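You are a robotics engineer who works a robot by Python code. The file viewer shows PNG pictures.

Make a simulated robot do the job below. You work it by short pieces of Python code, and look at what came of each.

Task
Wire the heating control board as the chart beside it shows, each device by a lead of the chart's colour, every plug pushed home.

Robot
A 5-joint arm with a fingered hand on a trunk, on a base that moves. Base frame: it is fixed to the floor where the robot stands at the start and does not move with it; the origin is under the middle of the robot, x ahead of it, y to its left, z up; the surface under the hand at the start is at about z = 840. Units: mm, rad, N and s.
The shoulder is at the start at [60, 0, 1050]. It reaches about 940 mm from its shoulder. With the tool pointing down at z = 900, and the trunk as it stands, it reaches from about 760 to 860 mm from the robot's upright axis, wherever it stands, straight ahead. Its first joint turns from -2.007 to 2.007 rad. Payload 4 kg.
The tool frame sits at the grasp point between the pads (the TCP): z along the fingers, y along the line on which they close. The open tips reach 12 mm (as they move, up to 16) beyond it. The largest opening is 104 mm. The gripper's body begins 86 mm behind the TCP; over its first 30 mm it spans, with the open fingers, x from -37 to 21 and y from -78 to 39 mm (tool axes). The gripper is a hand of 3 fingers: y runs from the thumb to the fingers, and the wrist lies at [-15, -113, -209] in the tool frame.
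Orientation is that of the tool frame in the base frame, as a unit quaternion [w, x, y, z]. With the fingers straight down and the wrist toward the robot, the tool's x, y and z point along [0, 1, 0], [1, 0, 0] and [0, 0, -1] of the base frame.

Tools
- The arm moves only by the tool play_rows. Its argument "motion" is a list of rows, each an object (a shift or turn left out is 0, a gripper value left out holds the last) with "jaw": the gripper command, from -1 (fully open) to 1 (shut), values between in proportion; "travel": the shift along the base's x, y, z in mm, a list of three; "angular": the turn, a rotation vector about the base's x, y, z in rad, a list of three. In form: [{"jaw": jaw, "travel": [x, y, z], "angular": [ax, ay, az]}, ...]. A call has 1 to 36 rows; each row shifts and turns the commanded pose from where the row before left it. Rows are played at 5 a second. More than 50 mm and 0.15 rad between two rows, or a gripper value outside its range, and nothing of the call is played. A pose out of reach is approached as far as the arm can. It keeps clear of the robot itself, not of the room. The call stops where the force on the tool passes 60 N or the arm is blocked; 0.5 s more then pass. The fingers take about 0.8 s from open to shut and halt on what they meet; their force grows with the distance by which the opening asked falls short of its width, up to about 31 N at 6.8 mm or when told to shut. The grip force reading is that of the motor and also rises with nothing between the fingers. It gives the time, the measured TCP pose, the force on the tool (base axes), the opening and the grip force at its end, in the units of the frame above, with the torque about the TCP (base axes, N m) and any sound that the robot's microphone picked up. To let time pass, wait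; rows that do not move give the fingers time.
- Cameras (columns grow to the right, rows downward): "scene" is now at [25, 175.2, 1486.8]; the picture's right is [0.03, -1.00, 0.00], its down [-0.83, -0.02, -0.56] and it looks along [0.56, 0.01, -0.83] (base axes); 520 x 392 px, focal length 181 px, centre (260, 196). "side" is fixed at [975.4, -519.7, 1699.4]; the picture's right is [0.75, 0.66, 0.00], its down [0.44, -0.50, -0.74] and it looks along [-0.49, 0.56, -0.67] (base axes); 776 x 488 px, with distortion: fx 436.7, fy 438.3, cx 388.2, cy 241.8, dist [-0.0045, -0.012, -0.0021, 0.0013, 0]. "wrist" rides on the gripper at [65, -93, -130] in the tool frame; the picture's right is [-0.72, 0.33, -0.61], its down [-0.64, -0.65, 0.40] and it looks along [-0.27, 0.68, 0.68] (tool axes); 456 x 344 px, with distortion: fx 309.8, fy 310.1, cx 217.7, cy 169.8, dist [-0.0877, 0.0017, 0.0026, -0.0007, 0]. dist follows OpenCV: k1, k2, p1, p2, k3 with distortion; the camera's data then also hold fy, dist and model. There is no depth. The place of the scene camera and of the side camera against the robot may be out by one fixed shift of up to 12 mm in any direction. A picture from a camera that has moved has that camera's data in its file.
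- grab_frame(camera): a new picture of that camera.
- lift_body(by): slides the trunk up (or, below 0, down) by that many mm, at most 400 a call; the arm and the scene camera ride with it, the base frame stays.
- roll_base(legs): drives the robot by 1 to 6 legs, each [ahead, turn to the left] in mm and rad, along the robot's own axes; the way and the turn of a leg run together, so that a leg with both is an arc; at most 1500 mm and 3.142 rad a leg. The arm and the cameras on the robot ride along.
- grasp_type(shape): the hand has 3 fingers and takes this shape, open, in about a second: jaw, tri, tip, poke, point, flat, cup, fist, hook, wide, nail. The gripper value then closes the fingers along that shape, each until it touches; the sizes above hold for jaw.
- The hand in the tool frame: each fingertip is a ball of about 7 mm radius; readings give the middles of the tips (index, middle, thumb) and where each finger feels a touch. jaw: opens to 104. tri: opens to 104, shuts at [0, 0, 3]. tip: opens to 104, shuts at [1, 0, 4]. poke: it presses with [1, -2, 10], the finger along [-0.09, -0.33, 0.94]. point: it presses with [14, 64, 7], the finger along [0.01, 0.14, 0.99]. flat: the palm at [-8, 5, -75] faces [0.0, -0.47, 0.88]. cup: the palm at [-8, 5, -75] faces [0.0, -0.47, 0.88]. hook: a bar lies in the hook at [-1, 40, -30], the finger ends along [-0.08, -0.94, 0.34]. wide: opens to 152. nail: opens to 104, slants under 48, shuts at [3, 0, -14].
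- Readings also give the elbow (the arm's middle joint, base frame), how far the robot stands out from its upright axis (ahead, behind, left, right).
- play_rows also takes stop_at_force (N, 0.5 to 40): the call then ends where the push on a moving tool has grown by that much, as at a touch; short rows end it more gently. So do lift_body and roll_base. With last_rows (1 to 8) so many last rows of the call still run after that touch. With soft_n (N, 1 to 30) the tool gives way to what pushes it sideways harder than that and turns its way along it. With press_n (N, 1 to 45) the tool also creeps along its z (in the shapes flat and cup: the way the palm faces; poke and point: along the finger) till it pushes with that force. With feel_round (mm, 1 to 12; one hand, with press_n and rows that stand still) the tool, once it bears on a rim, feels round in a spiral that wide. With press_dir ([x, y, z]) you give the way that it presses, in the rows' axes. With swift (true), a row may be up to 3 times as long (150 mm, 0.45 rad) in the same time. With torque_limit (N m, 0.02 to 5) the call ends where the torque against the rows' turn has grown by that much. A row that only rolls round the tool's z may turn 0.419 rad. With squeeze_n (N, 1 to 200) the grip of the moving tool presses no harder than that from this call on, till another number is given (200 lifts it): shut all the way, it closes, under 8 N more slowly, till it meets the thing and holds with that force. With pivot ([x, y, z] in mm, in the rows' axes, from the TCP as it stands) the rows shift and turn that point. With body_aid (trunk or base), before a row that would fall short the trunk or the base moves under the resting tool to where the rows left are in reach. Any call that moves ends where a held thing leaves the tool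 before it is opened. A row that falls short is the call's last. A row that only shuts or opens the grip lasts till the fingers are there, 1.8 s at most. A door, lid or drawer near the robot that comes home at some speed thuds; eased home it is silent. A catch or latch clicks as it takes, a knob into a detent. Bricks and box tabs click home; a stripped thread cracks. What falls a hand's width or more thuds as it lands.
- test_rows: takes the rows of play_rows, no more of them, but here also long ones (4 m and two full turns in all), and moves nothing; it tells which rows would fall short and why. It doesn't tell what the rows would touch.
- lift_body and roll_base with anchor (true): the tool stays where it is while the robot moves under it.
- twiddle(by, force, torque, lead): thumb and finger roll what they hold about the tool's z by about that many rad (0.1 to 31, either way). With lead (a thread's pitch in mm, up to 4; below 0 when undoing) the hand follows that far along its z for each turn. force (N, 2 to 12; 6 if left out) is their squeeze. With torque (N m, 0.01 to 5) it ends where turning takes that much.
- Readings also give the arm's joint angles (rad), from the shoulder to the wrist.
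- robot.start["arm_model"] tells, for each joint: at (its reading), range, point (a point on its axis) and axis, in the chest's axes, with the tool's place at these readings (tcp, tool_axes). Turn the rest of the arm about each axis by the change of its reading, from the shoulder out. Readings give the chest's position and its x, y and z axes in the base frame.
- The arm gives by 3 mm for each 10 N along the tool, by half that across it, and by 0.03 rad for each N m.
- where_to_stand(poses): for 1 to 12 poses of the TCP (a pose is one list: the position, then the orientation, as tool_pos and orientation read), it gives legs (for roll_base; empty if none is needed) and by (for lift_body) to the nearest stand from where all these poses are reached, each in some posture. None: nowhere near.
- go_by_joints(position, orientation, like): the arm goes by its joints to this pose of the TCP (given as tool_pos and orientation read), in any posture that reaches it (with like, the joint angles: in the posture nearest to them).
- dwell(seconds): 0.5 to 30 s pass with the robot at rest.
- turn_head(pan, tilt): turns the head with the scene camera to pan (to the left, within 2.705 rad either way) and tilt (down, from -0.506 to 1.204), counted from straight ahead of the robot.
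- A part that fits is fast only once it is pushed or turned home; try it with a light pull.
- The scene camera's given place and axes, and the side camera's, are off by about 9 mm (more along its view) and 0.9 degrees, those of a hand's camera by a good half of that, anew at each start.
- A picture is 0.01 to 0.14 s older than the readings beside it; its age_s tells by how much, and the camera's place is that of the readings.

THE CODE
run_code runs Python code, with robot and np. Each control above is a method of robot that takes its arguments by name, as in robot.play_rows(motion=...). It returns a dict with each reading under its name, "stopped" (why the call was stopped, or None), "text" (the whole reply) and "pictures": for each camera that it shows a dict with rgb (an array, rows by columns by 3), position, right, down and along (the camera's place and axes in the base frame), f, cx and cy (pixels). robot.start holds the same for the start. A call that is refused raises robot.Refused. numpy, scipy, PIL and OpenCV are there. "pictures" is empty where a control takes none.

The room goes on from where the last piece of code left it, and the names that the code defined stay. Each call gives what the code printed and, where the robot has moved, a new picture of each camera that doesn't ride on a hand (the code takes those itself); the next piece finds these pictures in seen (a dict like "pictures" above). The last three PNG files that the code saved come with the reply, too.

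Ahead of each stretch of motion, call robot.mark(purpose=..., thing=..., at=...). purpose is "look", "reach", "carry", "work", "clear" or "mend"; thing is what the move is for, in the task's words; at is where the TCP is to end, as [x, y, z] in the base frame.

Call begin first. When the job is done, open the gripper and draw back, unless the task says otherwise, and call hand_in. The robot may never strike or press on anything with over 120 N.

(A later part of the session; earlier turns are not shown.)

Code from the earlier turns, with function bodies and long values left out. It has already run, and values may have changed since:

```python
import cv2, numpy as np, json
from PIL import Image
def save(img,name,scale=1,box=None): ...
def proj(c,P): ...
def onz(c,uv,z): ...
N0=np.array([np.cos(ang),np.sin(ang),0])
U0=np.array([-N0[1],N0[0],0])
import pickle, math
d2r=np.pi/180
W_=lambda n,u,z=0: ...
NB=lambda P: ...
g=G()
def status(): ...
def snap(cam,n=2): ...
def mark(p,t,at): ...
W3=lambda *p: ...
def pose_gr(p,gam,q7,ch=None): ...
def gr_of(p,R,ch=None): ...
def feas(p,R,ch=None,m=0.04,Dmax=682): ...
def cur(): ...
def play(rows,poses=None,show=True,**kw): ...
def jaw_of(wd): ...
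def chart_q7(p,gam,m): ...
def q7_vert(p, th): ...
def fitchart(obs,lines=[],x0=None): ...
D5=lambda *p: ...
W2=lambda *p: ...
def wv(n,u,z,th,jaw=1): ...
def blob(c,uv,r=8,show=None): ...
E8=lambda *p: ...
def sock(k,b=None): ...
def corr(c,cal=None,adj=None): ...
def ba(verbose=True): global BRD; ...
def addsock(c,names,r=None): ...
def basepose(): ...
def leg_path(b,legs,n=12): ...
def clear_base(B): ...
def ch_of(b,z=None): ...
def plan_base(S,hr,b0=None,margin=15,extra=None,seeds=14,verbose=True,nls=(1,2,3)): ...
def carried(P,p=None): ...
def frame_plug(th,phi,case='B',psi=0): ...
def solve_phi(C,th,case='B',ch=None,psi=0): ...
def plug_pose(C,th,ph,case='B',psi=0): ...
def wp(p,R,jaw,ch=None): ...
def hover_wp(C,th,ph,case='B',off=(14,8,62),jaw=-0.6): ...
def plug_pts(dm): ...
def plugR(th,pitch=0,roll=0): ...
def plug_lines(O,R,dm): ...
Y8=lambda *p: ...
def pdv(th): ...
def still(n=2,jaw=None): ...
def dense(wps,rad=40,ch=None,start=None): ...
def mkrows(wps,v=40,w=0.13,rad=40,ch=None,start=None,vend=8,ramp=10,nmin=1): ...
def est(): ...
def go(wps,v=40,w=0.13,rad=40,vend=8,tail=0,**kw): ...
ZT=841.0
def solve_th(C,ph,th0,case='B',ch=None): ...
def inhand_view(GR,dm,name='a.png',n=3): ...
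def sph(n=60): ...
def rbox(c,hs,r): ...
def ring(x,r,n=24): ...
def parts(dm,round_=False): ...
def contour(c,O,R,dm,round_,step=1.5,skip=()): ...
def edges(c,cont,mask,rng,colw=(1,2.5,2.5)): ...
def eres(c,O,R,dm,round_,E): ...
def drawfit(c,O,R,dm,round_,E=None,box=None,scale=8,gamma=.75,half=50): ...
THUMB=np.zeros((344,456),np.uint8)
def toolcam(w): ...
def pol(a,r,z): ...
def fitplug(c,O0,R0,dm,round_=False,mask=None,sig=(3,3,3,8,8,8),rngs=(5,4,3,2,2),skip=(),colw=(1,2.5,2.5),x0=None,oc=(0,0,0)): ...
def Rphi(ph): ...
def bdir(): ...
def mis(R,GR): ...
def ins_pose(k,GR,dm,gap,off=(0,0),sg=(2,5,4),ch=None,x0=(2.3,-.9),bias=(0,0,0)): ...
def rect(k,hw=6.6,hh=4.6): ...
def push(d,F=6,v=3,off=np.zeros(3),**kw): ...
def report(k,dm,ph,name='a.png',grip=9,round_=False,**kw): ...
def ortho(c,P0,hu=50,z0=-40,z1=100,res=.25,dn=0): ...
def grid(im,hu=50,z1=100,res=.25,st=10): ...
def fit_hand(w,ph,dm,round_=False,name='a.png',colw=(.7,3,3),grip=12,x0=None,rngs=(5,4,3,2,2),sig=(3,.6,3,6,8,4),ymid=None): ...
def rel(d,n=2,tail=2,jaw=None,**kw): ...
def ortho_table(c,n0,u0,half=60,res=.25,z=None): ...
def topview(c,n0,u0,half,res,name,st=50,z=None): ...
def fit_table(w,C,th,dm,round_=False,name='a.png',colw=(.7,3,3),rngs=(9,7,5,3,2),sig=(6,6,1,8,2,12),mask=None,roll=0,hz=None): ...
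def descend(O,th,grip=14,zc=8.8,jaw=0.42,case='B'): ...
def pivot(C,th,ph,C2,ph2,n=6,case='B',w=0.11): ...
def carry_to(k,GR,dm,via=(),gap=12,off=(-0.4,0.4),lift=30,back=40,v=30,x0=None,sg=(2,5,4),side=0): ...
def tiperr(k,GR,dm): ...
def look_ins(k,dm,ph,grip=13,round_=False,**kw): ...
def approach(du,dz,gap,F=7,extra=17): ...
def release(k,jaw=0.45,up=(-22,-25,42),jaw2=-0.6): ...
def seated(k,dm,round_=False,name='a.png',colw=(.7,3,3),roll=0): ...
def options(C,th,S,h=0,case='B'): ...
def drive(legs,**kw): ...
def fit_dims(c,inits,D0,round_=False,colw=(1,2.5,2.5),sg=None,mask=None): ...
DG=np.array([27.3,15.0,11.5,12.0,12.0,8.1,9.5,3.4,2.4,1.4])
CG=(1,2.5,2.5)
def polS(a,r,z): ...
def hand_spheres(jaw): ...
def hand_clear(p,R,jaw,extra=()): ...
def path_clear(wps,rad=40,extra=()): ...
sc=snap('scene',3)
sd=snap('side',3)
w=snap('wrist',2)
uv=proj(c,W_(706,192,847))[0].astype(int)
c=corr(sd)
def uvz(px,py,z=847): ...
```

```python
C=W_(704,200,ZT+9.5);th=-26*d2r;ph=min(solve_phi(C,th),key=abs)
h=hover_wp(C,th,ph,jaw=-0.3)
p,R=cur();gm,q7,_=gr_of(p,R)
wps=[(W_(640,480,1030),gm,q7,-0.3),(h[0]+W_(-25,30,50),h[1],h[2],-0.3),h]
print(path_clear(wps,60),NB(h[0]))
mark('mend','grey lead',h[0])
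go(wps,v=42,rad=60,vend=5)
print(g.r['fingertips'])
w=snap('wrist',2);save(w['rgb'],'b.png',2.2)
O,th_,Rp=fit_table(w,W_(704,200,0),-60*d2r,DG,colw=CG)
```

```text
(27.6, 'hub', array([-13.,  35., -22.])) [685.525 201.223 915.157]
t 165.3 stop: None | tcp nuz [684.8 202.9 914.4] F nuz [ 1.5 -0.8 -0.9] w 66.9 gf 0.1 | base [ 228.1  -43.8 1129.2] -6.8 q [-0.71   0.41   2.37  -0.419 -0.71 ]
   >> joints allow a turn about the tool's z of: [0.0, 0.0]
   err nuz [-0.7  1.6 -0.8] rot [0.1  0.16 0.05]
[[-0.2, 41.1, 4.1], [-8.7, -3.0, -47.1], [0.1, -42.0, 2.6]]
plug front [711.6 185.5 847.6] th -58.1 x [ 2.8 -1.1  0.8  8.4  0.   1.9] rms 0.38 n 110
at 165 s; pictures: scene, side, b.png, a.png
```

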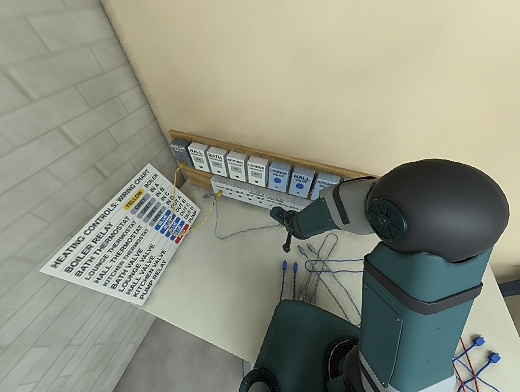

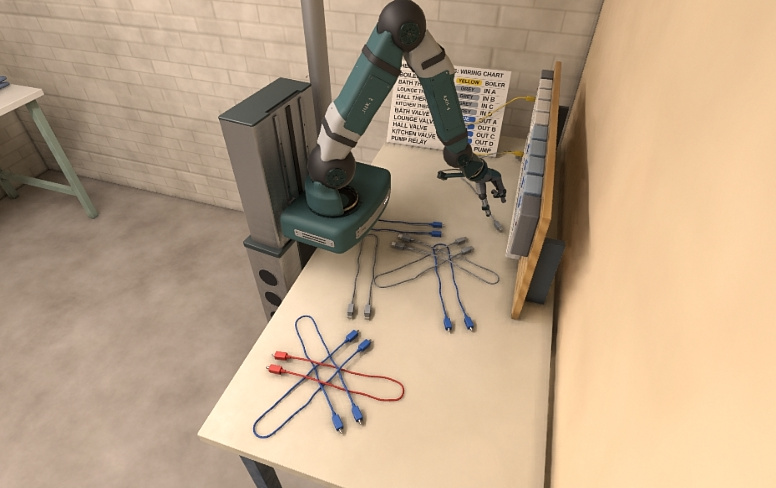

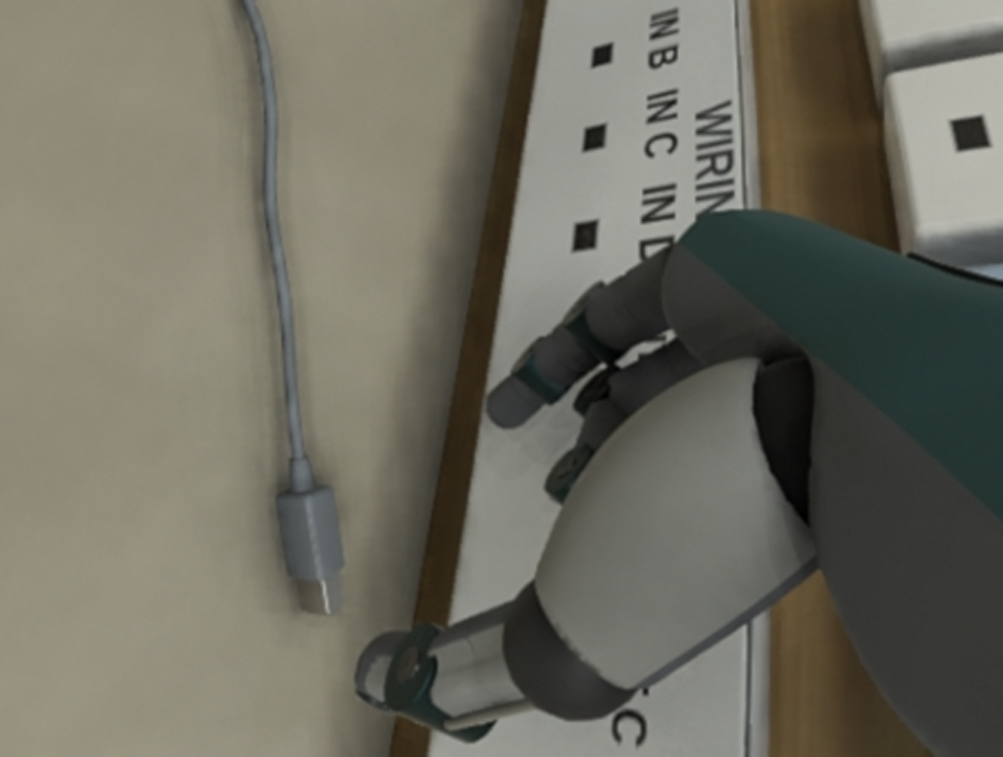

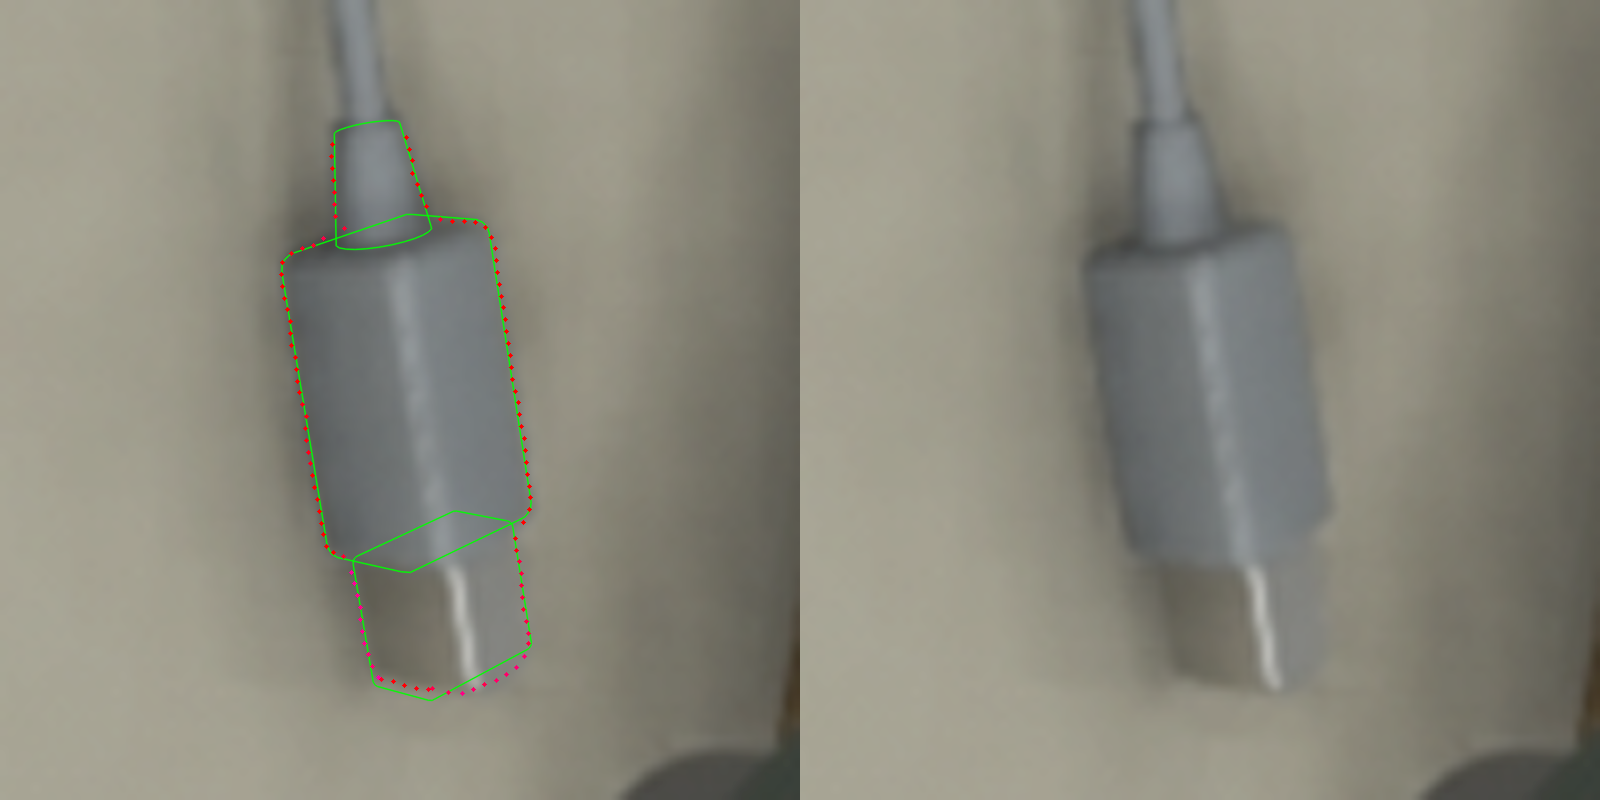

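```python
C=O-14.5*pdv(th_);C[2]=ZT+9.6;th=-27*d2r;ph=min(solve_phi(C,th),key=abs);p,R=plug_pose(C,th,ph)
wps=[wp(p+W_(-5,0,26),R,0.38),wp(p,R,0.38)]
print(path_clear(wps,12),ph/d2r)
mark('mend','grey lead',p)
go(wps,v=20,rad=12,vend=2)
print(g.r['fingertips'],g.r.get('touch'))
play([{'jaw':1}],squeeze_n=3)
print(g.r['fingertips'],g.r.get('touch'))
w=snap('wrist',1);GR=fit_hand(w,ph,DG,colw=CG,grip=14,sig=(4,1,3,6,8,20));save(w['rgb'],'b.png',2.2)
```

```text
(8.3, 'hub', array([-13.,  35., -22.])) 26.56582950587554
t 166.8 stop: None | tcp nuz [704.  197.8 854.1] F nuz [-0.4 -0.2  0.9] w 30.9 gf 0.1 | base [ 228.1  -43.8 1129.2] -6.8 q [-0.679  0.618  2.288 -0.539 -0.698]
   >> joints allow a turn about the tool's z of: [0.0, 0.0]
   err nuz [ 0.5 -1.3  0.3] rot [-0.1  -0.11 -0.04]
[[-0.6, 21.5, 4.4], [-8.6, -3.2, -47.0], [0.8, -24.1, 3.2]] None
t 168.1 stop: None | tcp nuz [704.  197.8 854.3] F nuz [-0.2  0.8 -0.4] w 13.7 gf 3.3 | base [ 228.2  -43.8 1129.2] -6.8 q [-0.679  0.618  2.288 -0.539 -0.698]
   >> mean force: [-0.05, 0.01, -0.01] | touch: [[2.2, 7.3, 1.8], -, [-0.7, -7.8, 3.7]] | joints allow a turn about the tool's z of: [0.0, 0.0]
[[1.0, 11.5, 4.6], [-9.4, -3.8, -50.2], [-0.2, -14.0, 3.1]] [[2.2, 7.3, 1.8], None, [-0.7, -7.8, 3.7]]
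pinch in plug [-10.8   1.4   1.3] phi 25.2 yaw -17.8 roll 6.6 rms 0.22 n 67 tip(tool) [-18.2  -9.   13.8] ys [-1.2 -1.2 -0.2]
at 168 s; pictures: scene, side, a.png, b.png
```

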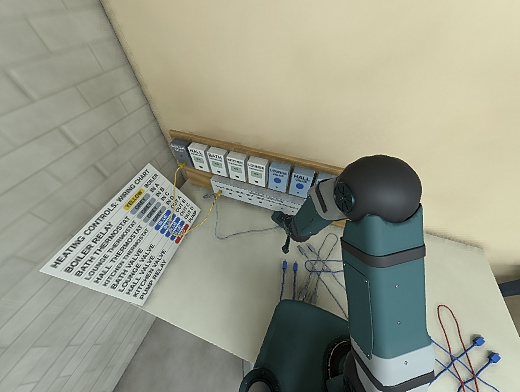

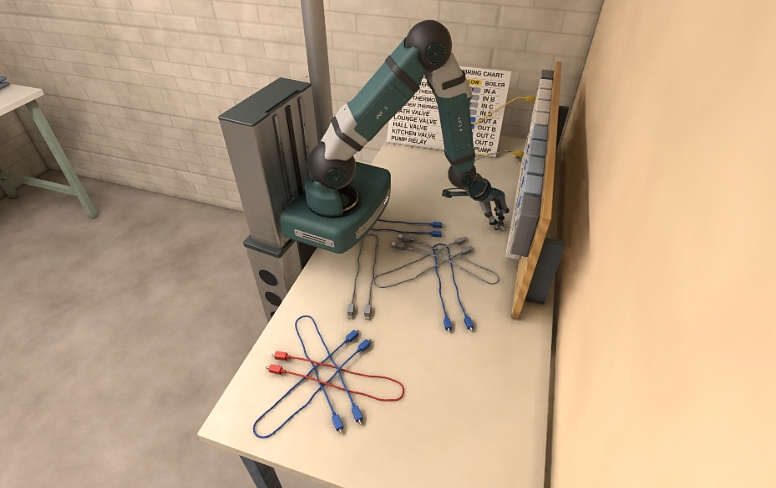

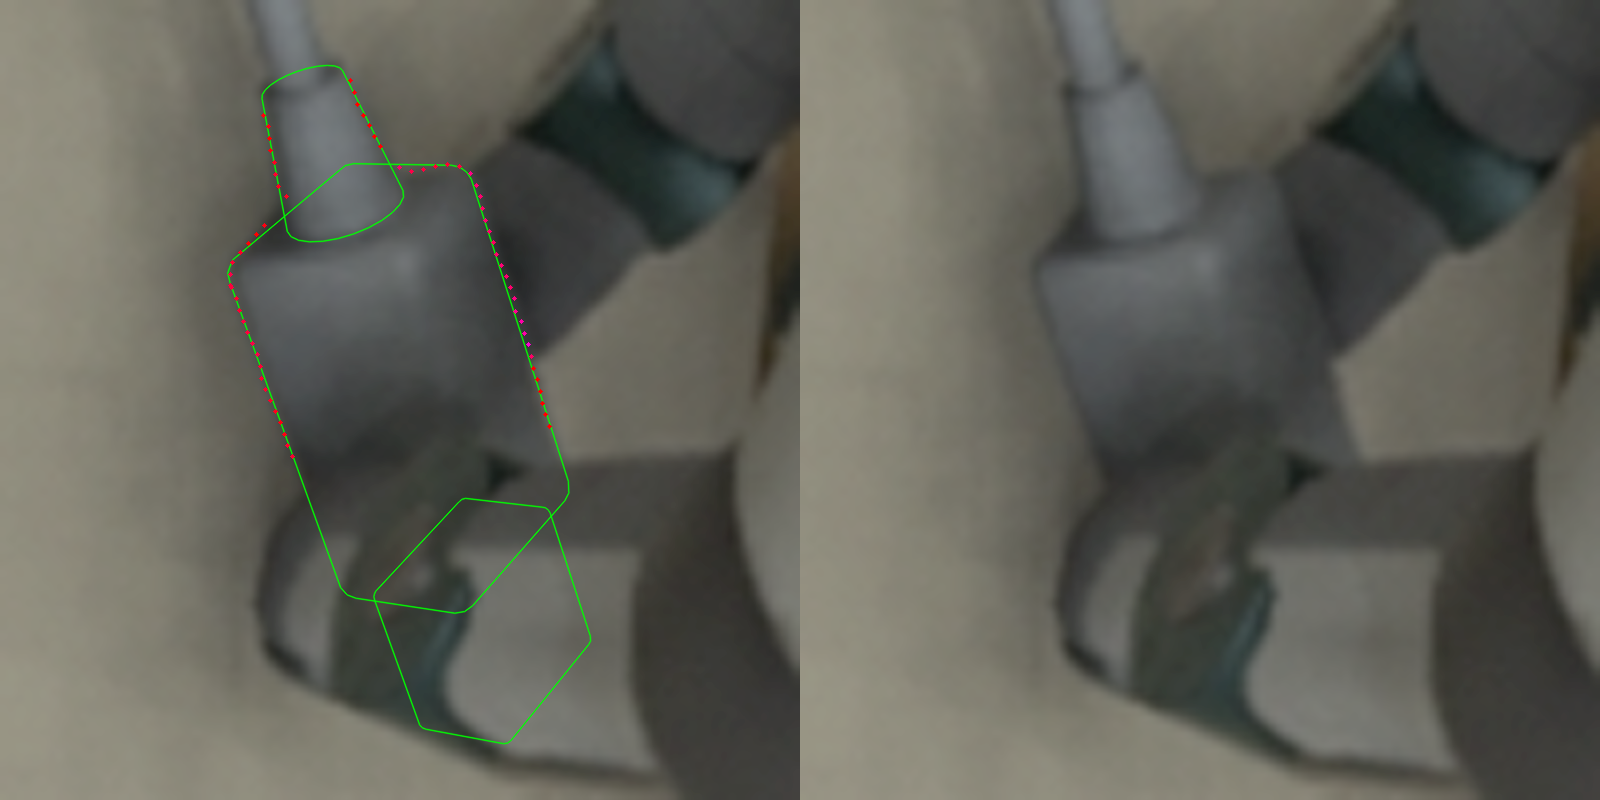

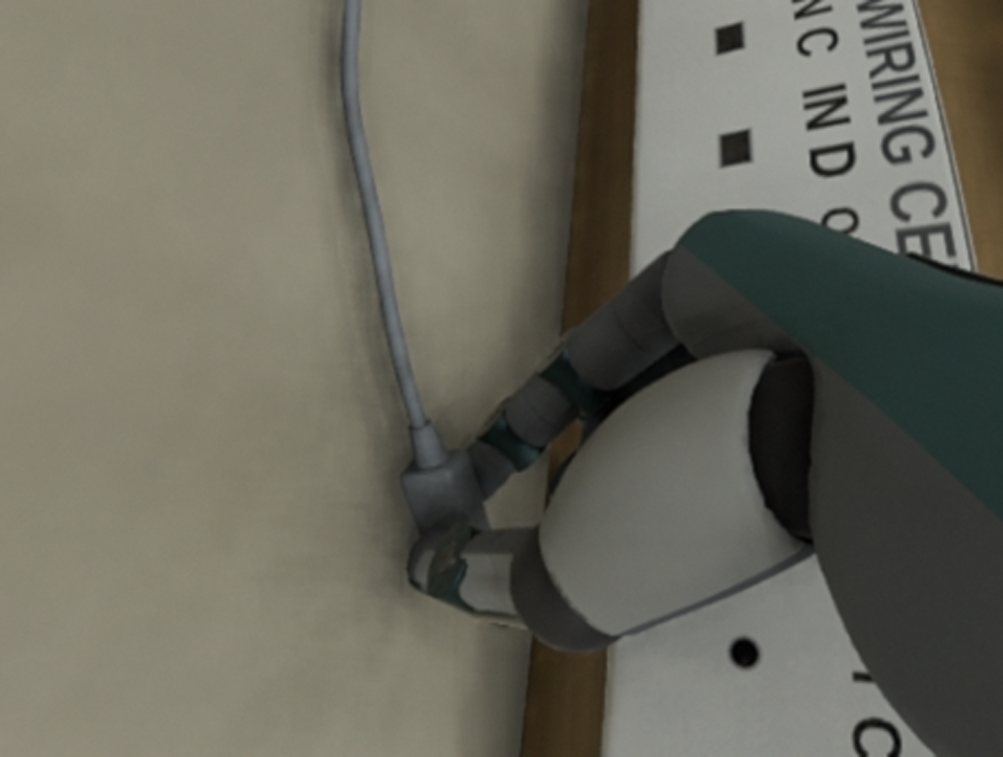

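```python
C2=W_(625,250,ZT+9.8);ph2=14*d2r
print(solve_th(C2,ph2,th)/d2r)
mark('mend','grey lead',C2)
Cm=W_(675,215,ZT+9.8)
t1=solve_th(Cm,25*d2r,th);t2=solve_th(C2,ph2,t1)
wps=[wp(*plug_pose(Cm,t1,25*d2r),1),wp(*plug_pose(C2,t2,ph2),1)]
print(path_clear(wps,12))
go(wps,v=22,w=0.11,rad=15,vend=5)
C,th,ph=C2,t2,ph2
print(g.r['fingertips'],g.r.get('touch'))
w=snap('wrist',1);GR=fit_hand(w,ph,DG,colw=CG,grip=12,sig=(4,1,3,6,12,20));save(w['rgb'],'b.png',2.2)
```

```text
-30.43351379810025
(17.5, 'hub', array([-13.,  35., -22.]))
t 169.9 stop: None | tcp nuz [627.9 251.1 853.7] F nuz [ 0.1 -0.2  0.2] w 8.1 gf 3.3 | base [ 228.2  -43.8 1129.2] -6.8 q [-0.845  0.564  2.337 -0.445 -0.398]
   >> touch: [[2.1, 7.6, 4.2], -, [-0.8, -7.4, 4.6]] | joints allow a turn about the tool's z of: [0.0, 0.0]
   err nuz [ 2.6  0.1 -0.4] rot [-0.16 -0.22 -0.01]
[[1.0, 11.5, 4.6], [-7.9, -3.1, -52.6], [-0.2, -14.0, 3.1]] [[2.1, 7.6, 4.2], None, [-0.8, -7.4, 4.6]]
pinch in plug [-11.4   0.7   1.8] phi 12.0 yaw -16.3 roll 4.8 rms 0.27 n 69 tip(tool) [-20.9  -7.9   9.9] ys [-1.2 -1.2  0.1]
at 170 s; pictures: scene, side, a.png, b.png
```

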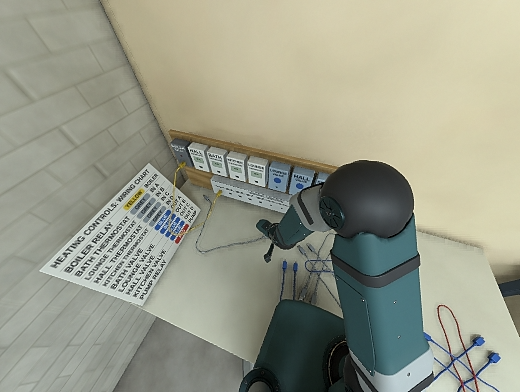

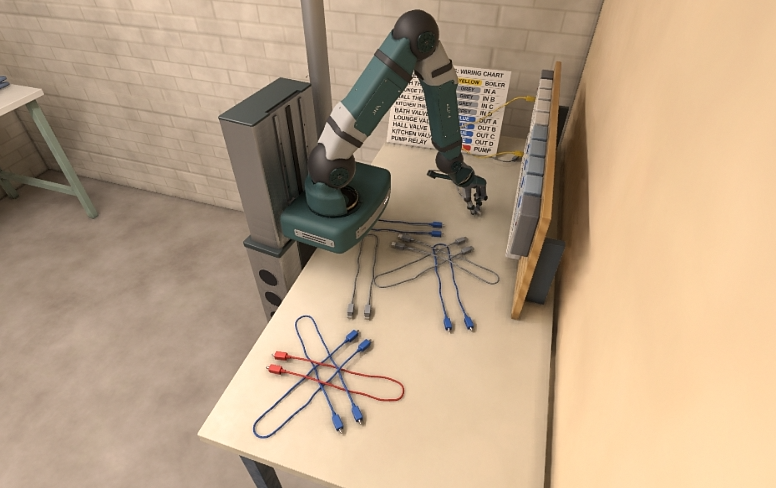

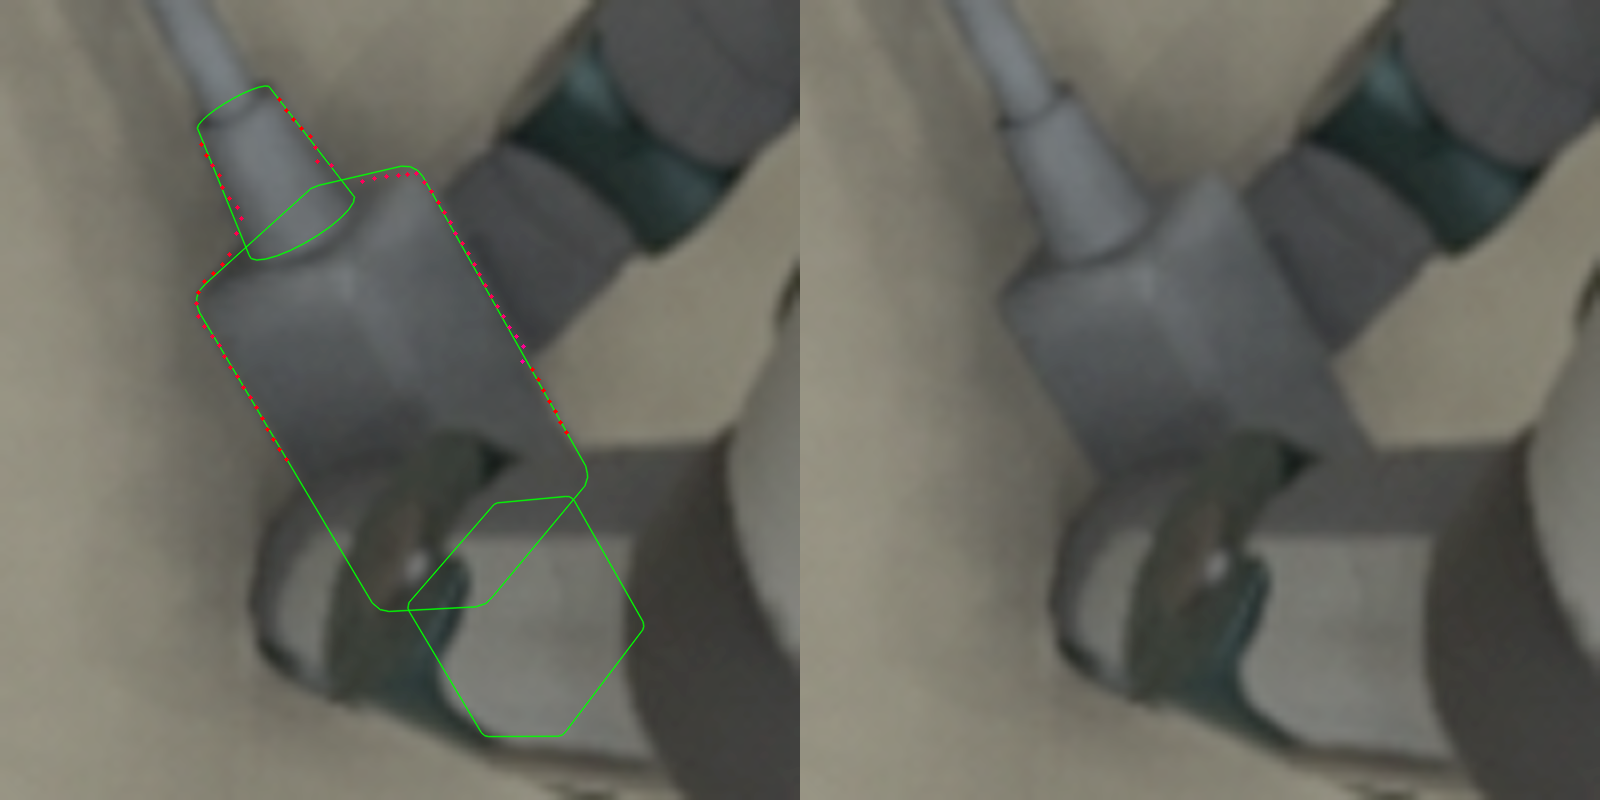

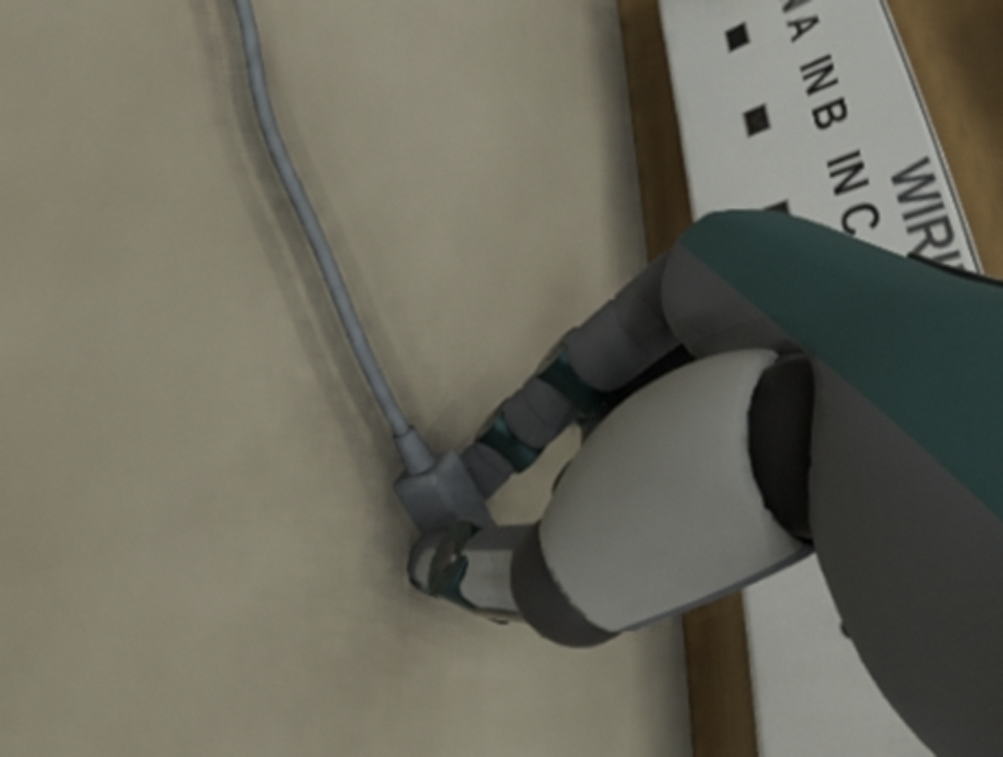

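```python
p,R=cur();Ow=p+R@GR[0];xw=R@GR[1][:,0];thw=math.atan2(xw@U0,xw@N0);print(NB(Ow),thw/d2r)
play([{'jaw':0.38}])
w=snap('wrist',2);save(w['rgb'],'b.png',2.2)
M2=np.zeros_like(THUMB);M2[262:,185:]=1
O,th_,Rp=fit_table(w,Ow-xw*13.6,thw,DG,colw=CG,mask=M2,sig=(3,3,1,6,2,8),rngs=(6,5,3,2))
```

```text
[635.272 241.546 848.816] -46.74950350851634
t 171.4 stop: None | tcp nuz [627.9 251.7 853.8] F nuz [0.1 0.9 0.6] w 30.7 gf 0.1 | base [ 228.2  -43.8 1129.2] -6.8 q [-0.845  0.564  2.337 -0.445 -0.398]
   >> mean force: [0.12, -0.18, -0.05] | joints allow a turn about the tool's z of: [0.0, 0.0]
plug front [635.7 239.3 846.8] th -55.1 x [ 2.   0.8  0.2  0.2  0.6 -8.3] rms 0.19 n 94
at 171 s; pictures: scene, side, b.png, a.png
```

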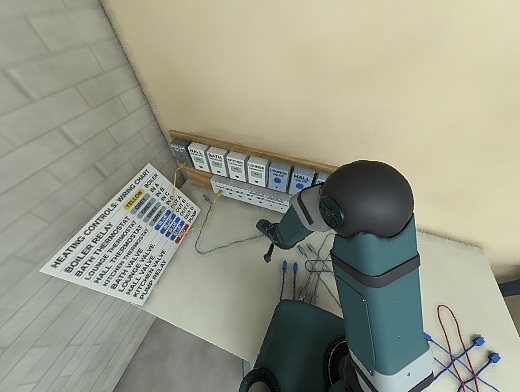

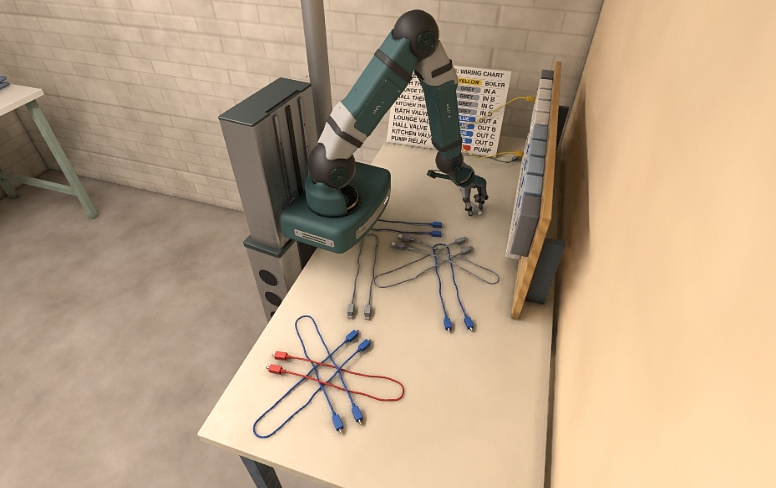

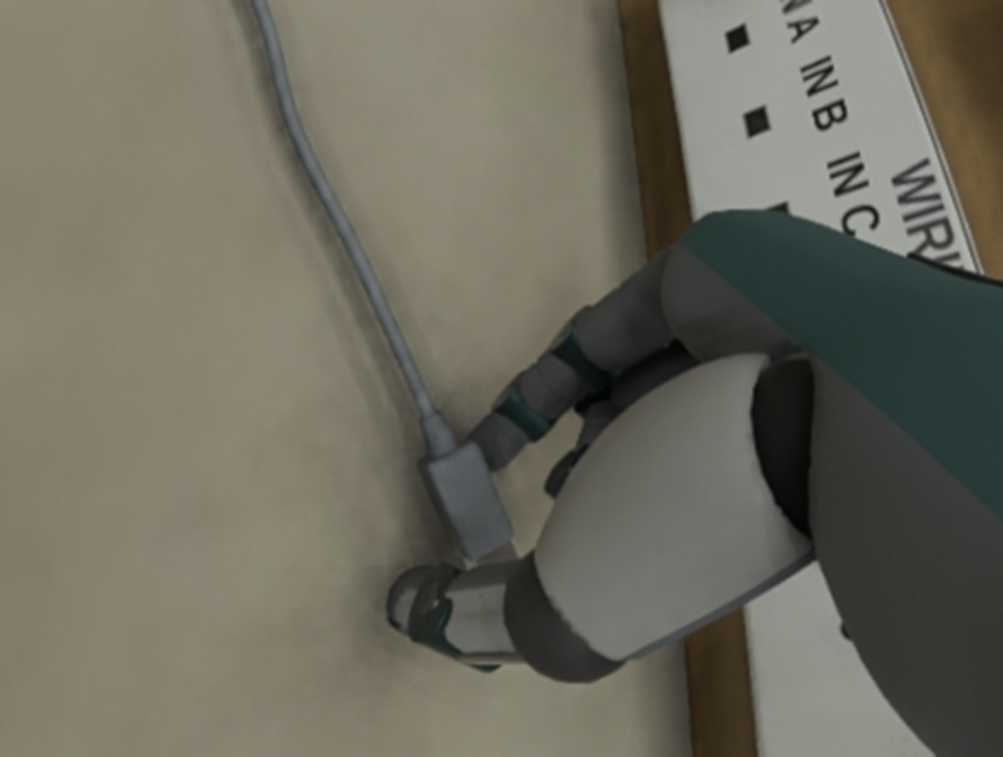

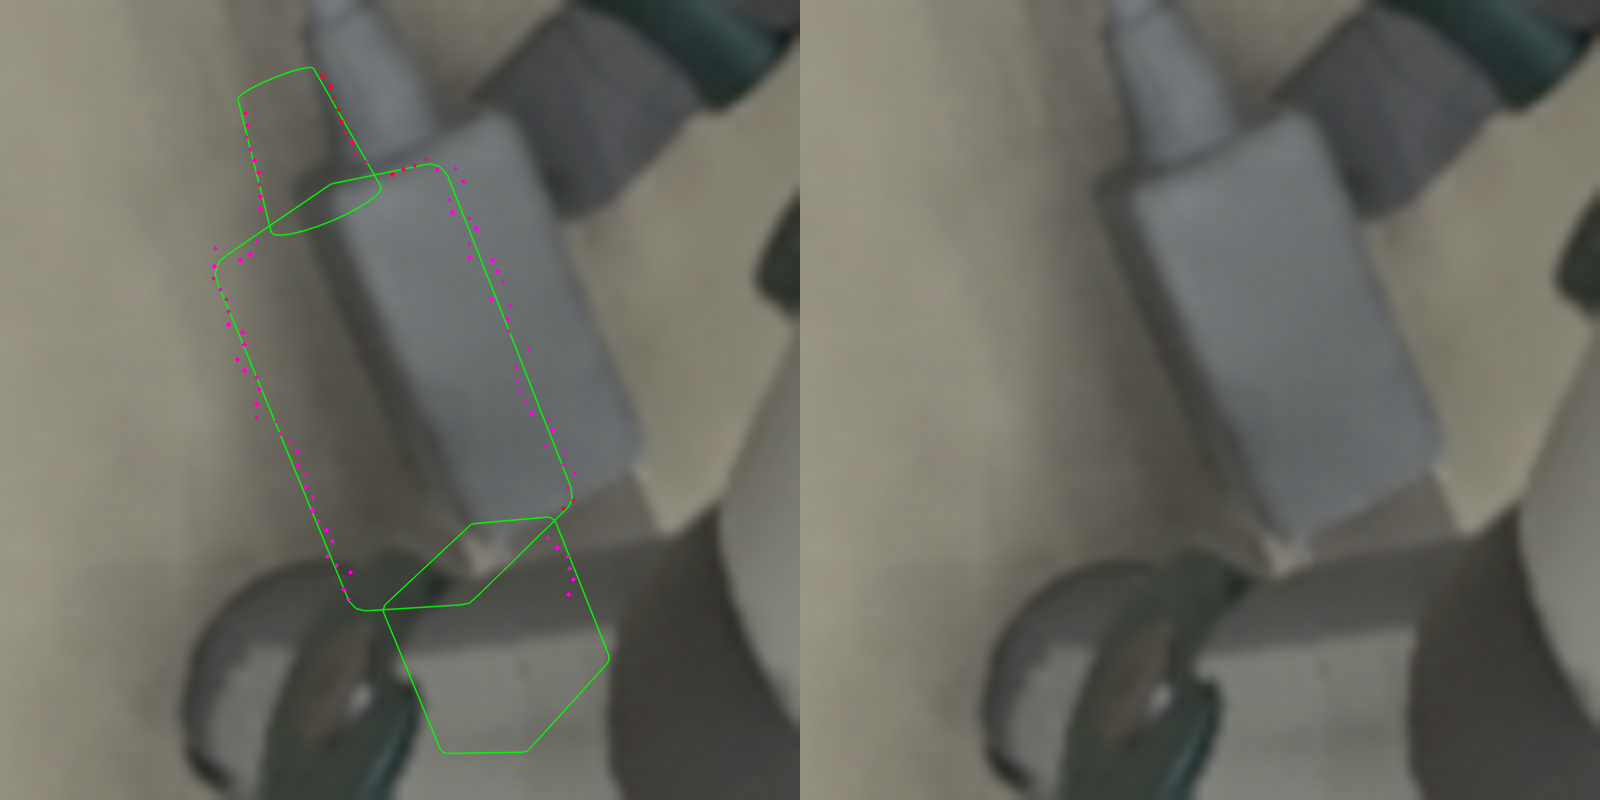

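```python
c=corr(w);res=[]
for roll in (-60,-45,-30):
    lat=W_(-math.sin(thw),math.cos(thw))
    O0=Ow+lat*5;O0[2]=ZT+9.4
    O_,R_,inf=fitplug(c,O0,plugR(thw,0,roll*d2r),DG,False,M2,sig=(4,5,1,15,3,8),colw=CG,rngs=(7,6,5,3,2,2),oc=(-13.6,0,0))
    print(roll,NB(O_).round(1),inf['x'].round(1),inf['rms'],inf['n'],math.atan2(R_[:,0]@U0,R_[:,0]@N0)/d2r);res.append(drawfit(c,O_,R_,DG,False,inf['E'],scale=5))
    p,R=cur();ft=np.array(g.r['fingertips']);print('  index in plug',R_.T@(p+R@ft[0]-O_),'thumb',R_.T@(p+R@ft[2]-O_))
Image.fromarray(np.vstack(res)).save('a.png')
sc=snap('scene',3);topview(corr(sc),600,400,250,0.5,'b.png',st=25)
```

```text
-60 [636.5 244.1 854.5] [-1.  -4.6  1.   8.1  4.2 -0.4] 0.4123124648285828 105 -50.483555427698406
  index in plug [-18.231  16.659  13.632] thumb [ -2.225 -12.604 -21.592]
-45 [637.  241.3 855.7] [ 1.4 -6.1  1.9 -5.7  3.7 -1.4] 0.42189240220954577 92 -50.46670389311508
  index in plug [-20.679  18.734  13.647] thumb [ -4.674 -11.133 -21.066]
-30 [644.  244.6 849.6] [ 3.9  4.7  1.6  1.8  2.  -5.6] 0.44284415539062855 100 -52.641700848795914
  index in plug [-23.359  11.877   7.623] thumb [ -5.592 -28.165 -13.215]
at 171 s; pictures: a.png, b.png
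```

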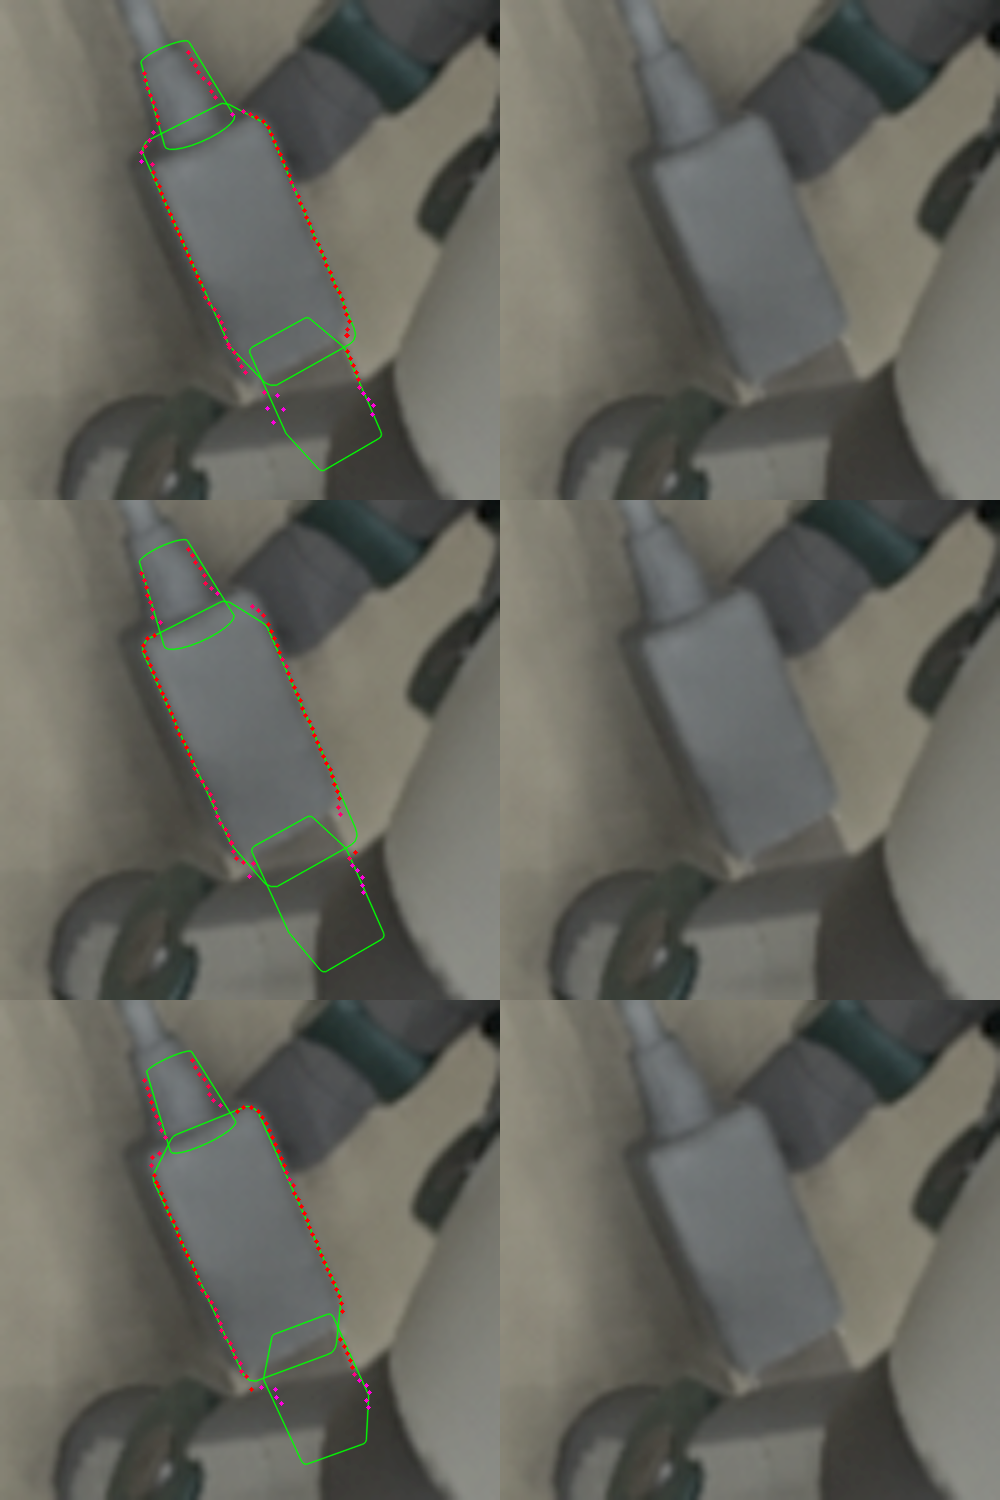

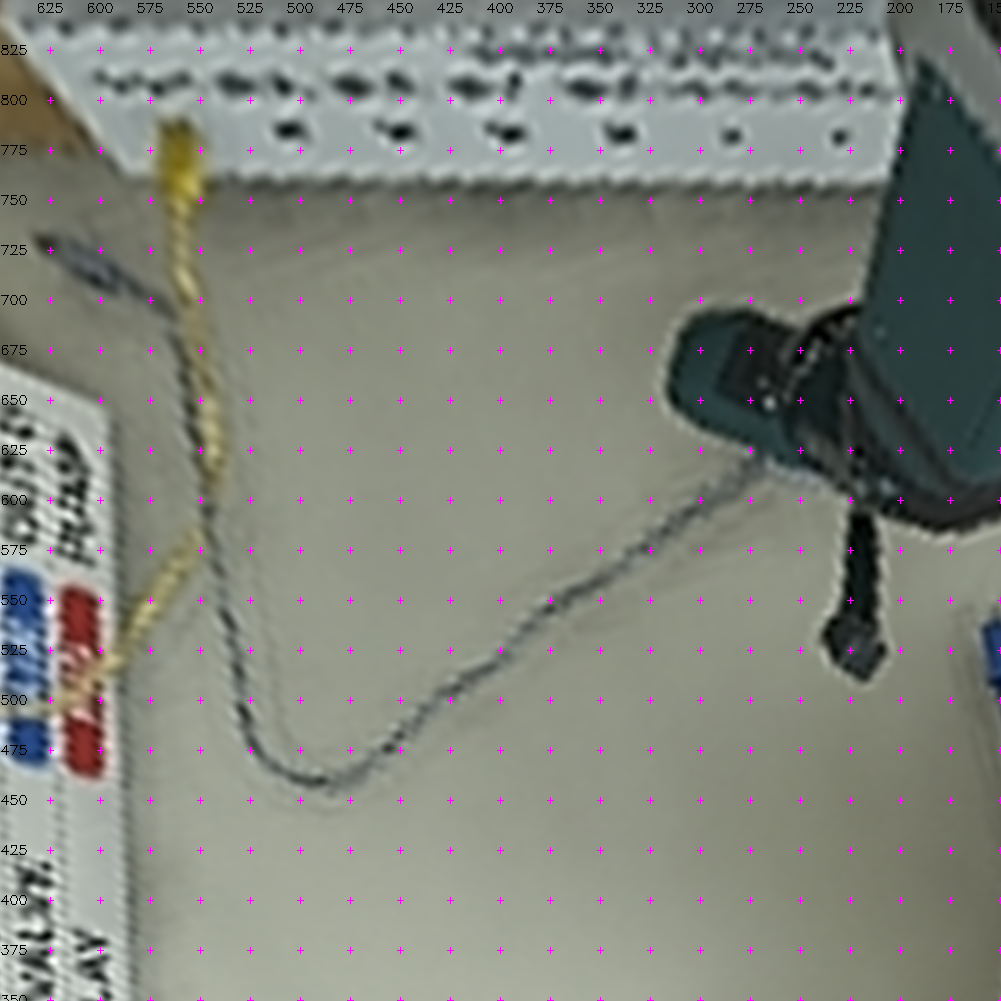

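```python
th=-50*d2r;C=W_(629.5,254,ZT+22);ph=min(solve_phi(C,th),key=abs);p,R=plug_pose(C,th,ph)
mark('mend','grey lead',p)
go([wp(p,R,0.05)],v=15,w=0.1,vend=4,tail=2)
w=snap('wrist',2);save(w['rgb'],'b.png',2.2)
```

```text
t 173.5 stop: None | tcp nuz [629.5 253.3 866.6] F nuz [-1.  -0.1  0. ] w 46.1 gf 0.1 | base [ 228.2  -43.8 1129.2] -6.8 q [-0.812  0.525  2.316 -0.346 -0.009]
   >> mean force: [0.16, 0.16, 0.2] | joints allow a turn about the tool's z of: [0.0, 0.0]
   err nuz [-1.  -0.9  0.3] rot [-0.19 -0.12  0.14]
at 174 s; pictures: scene, side, b.png
```

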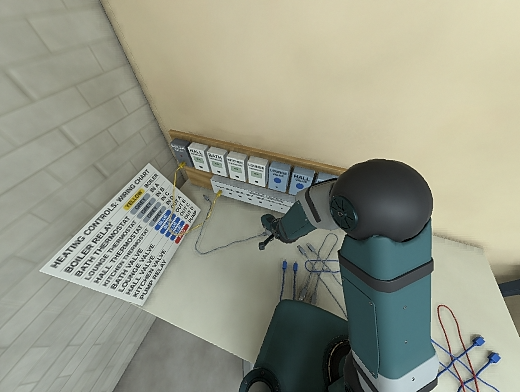

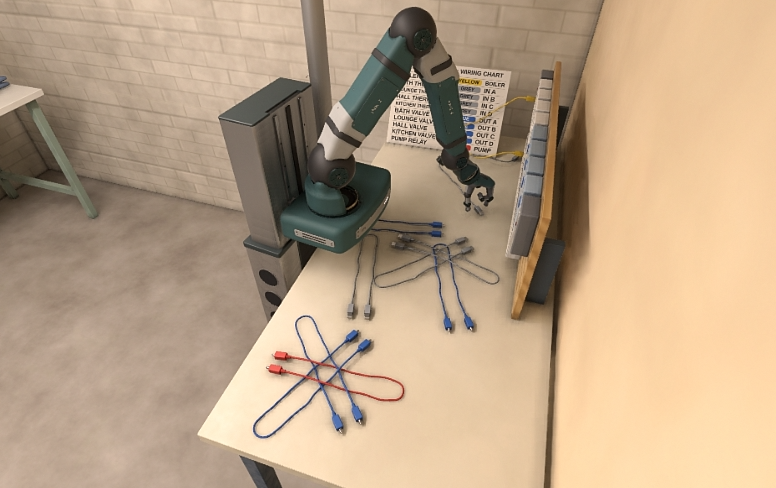

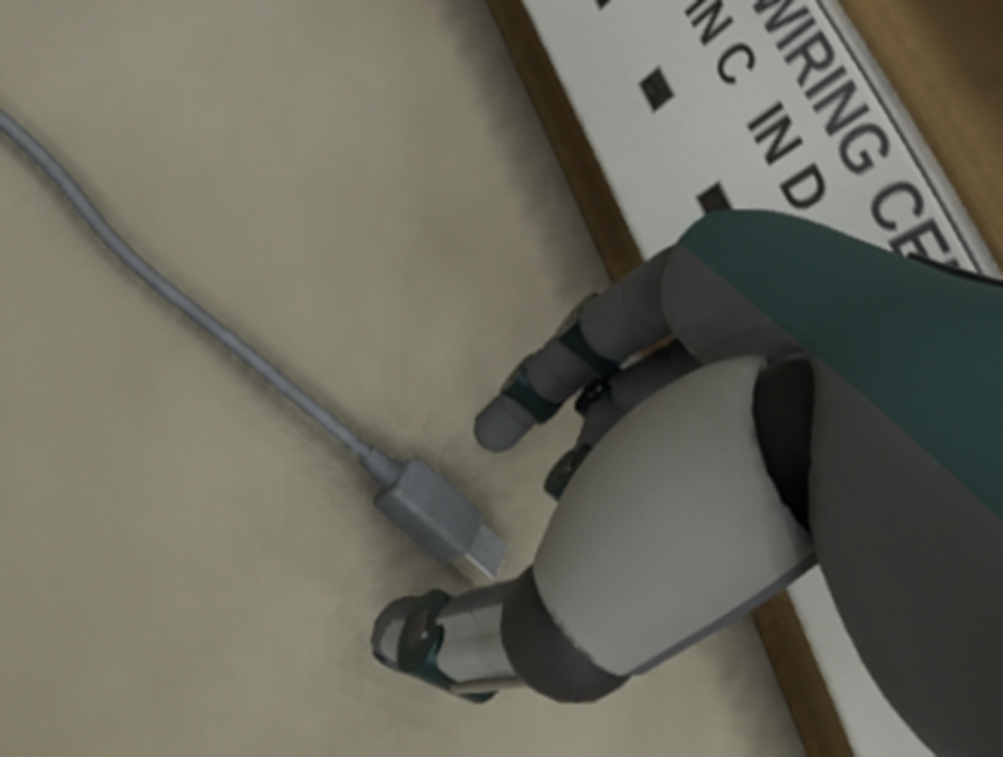

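```python
def fit_roll(w,C,th,dm,rolls=(0,-30,-60,-90,30,60),colw=CG,mask=None,round_=False,show=3,rngs=(9,7,5,3,2)):
    c=corr(w);out=[]
    for roll in rolls:
        r=roll*d2r;O0=C+pdv(th)*dm[0]/2;O0[2]=ZT+0.3+(dm[2]*abs(math.cos(r))+dm[1]*abs(math.sin(r)))/2
        R0=plugR(th,0,r)
        # coarse in-plane first
        O_,R_,inf=fitplug(c,O0,R0,dm,round_,mask,sig=(6,6,6,5,2,12),colw=colw,rngs=rngs,oc=(-dm[0]/2,0,0))
        v=O_-c['position'];O1_=c['position']+v*(O0[2]-c['position'][2])/v[2]
        O_,R_,inf=fitplug(c,O1_,R_,dm,round_,mask,sig=(1,1,1,6,2,4),colw=colw,rngs=(3,2,2),oc=(-dm[0]/2,0,0))
        sc_=sum(e[6] for e in inf['E'])/max(1,len(inf['E']));t=math.atan2(R_[:,0]@U0,R_[:,0]@N0)
        rl=math.atan2(R_[2,1],R_[2,2])/d2r
        print(roll,'front',NB(O_).round(1),'th %.1f roll %.0f pitch %.0f rms %.2f n %d edge %.2f'%(t/d2r,rl,math.asin(R_[2,0])/d2r,inf['rms'],inf['n'],sc_));out.append((inf['rms']/sc_,O_,t,R_,inf))
    out.sort(key=lambda o:o[0]);Image.fromarray(np.vstack([drawfit(c,o[1],o[3],dm,round_,o[4]['E'],scale=5) for o in out[:show]])).save('a.png');return out[0][1:4]
Cg=onz(corr(w),(428/2.2,512/2.2),ZT+7);print(NB(Cg))
O,th_,Rp=fit_roll(w,Cg,-50*d2r,DG)
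```

```text
[632.911 257.067 848.   ]
0 front [642.  247.2 847.2] th -52.1 roll 1 pitch -2 rms 0.37 n 120 edge 0.87
-30 front [640.1 246.9 849.7] th -52.6 roll -10 pitch -1 rms 0.43 n 124 edge 0.86
-60 front [642.5 245.4 851.4] th -58.7 roll -67 pitch 9 rms 0.54 n 101 edge 0.73
-90 front [640.5 245.7 850.1] th -54.0 roll -99 pitch 1 rms 0.47 n 125 edge 0.79
30 front [640.3 246.8 849.4] th -51.6 roll 9 pitch -3 rms 0.36 n 124 edge 0.86
60 front [639.6 247.1 850.1] th -51.0 roll 60 pitch -4 rms 0.39 n 118 edge 0.84
at 174 s; pictures: a.png
```

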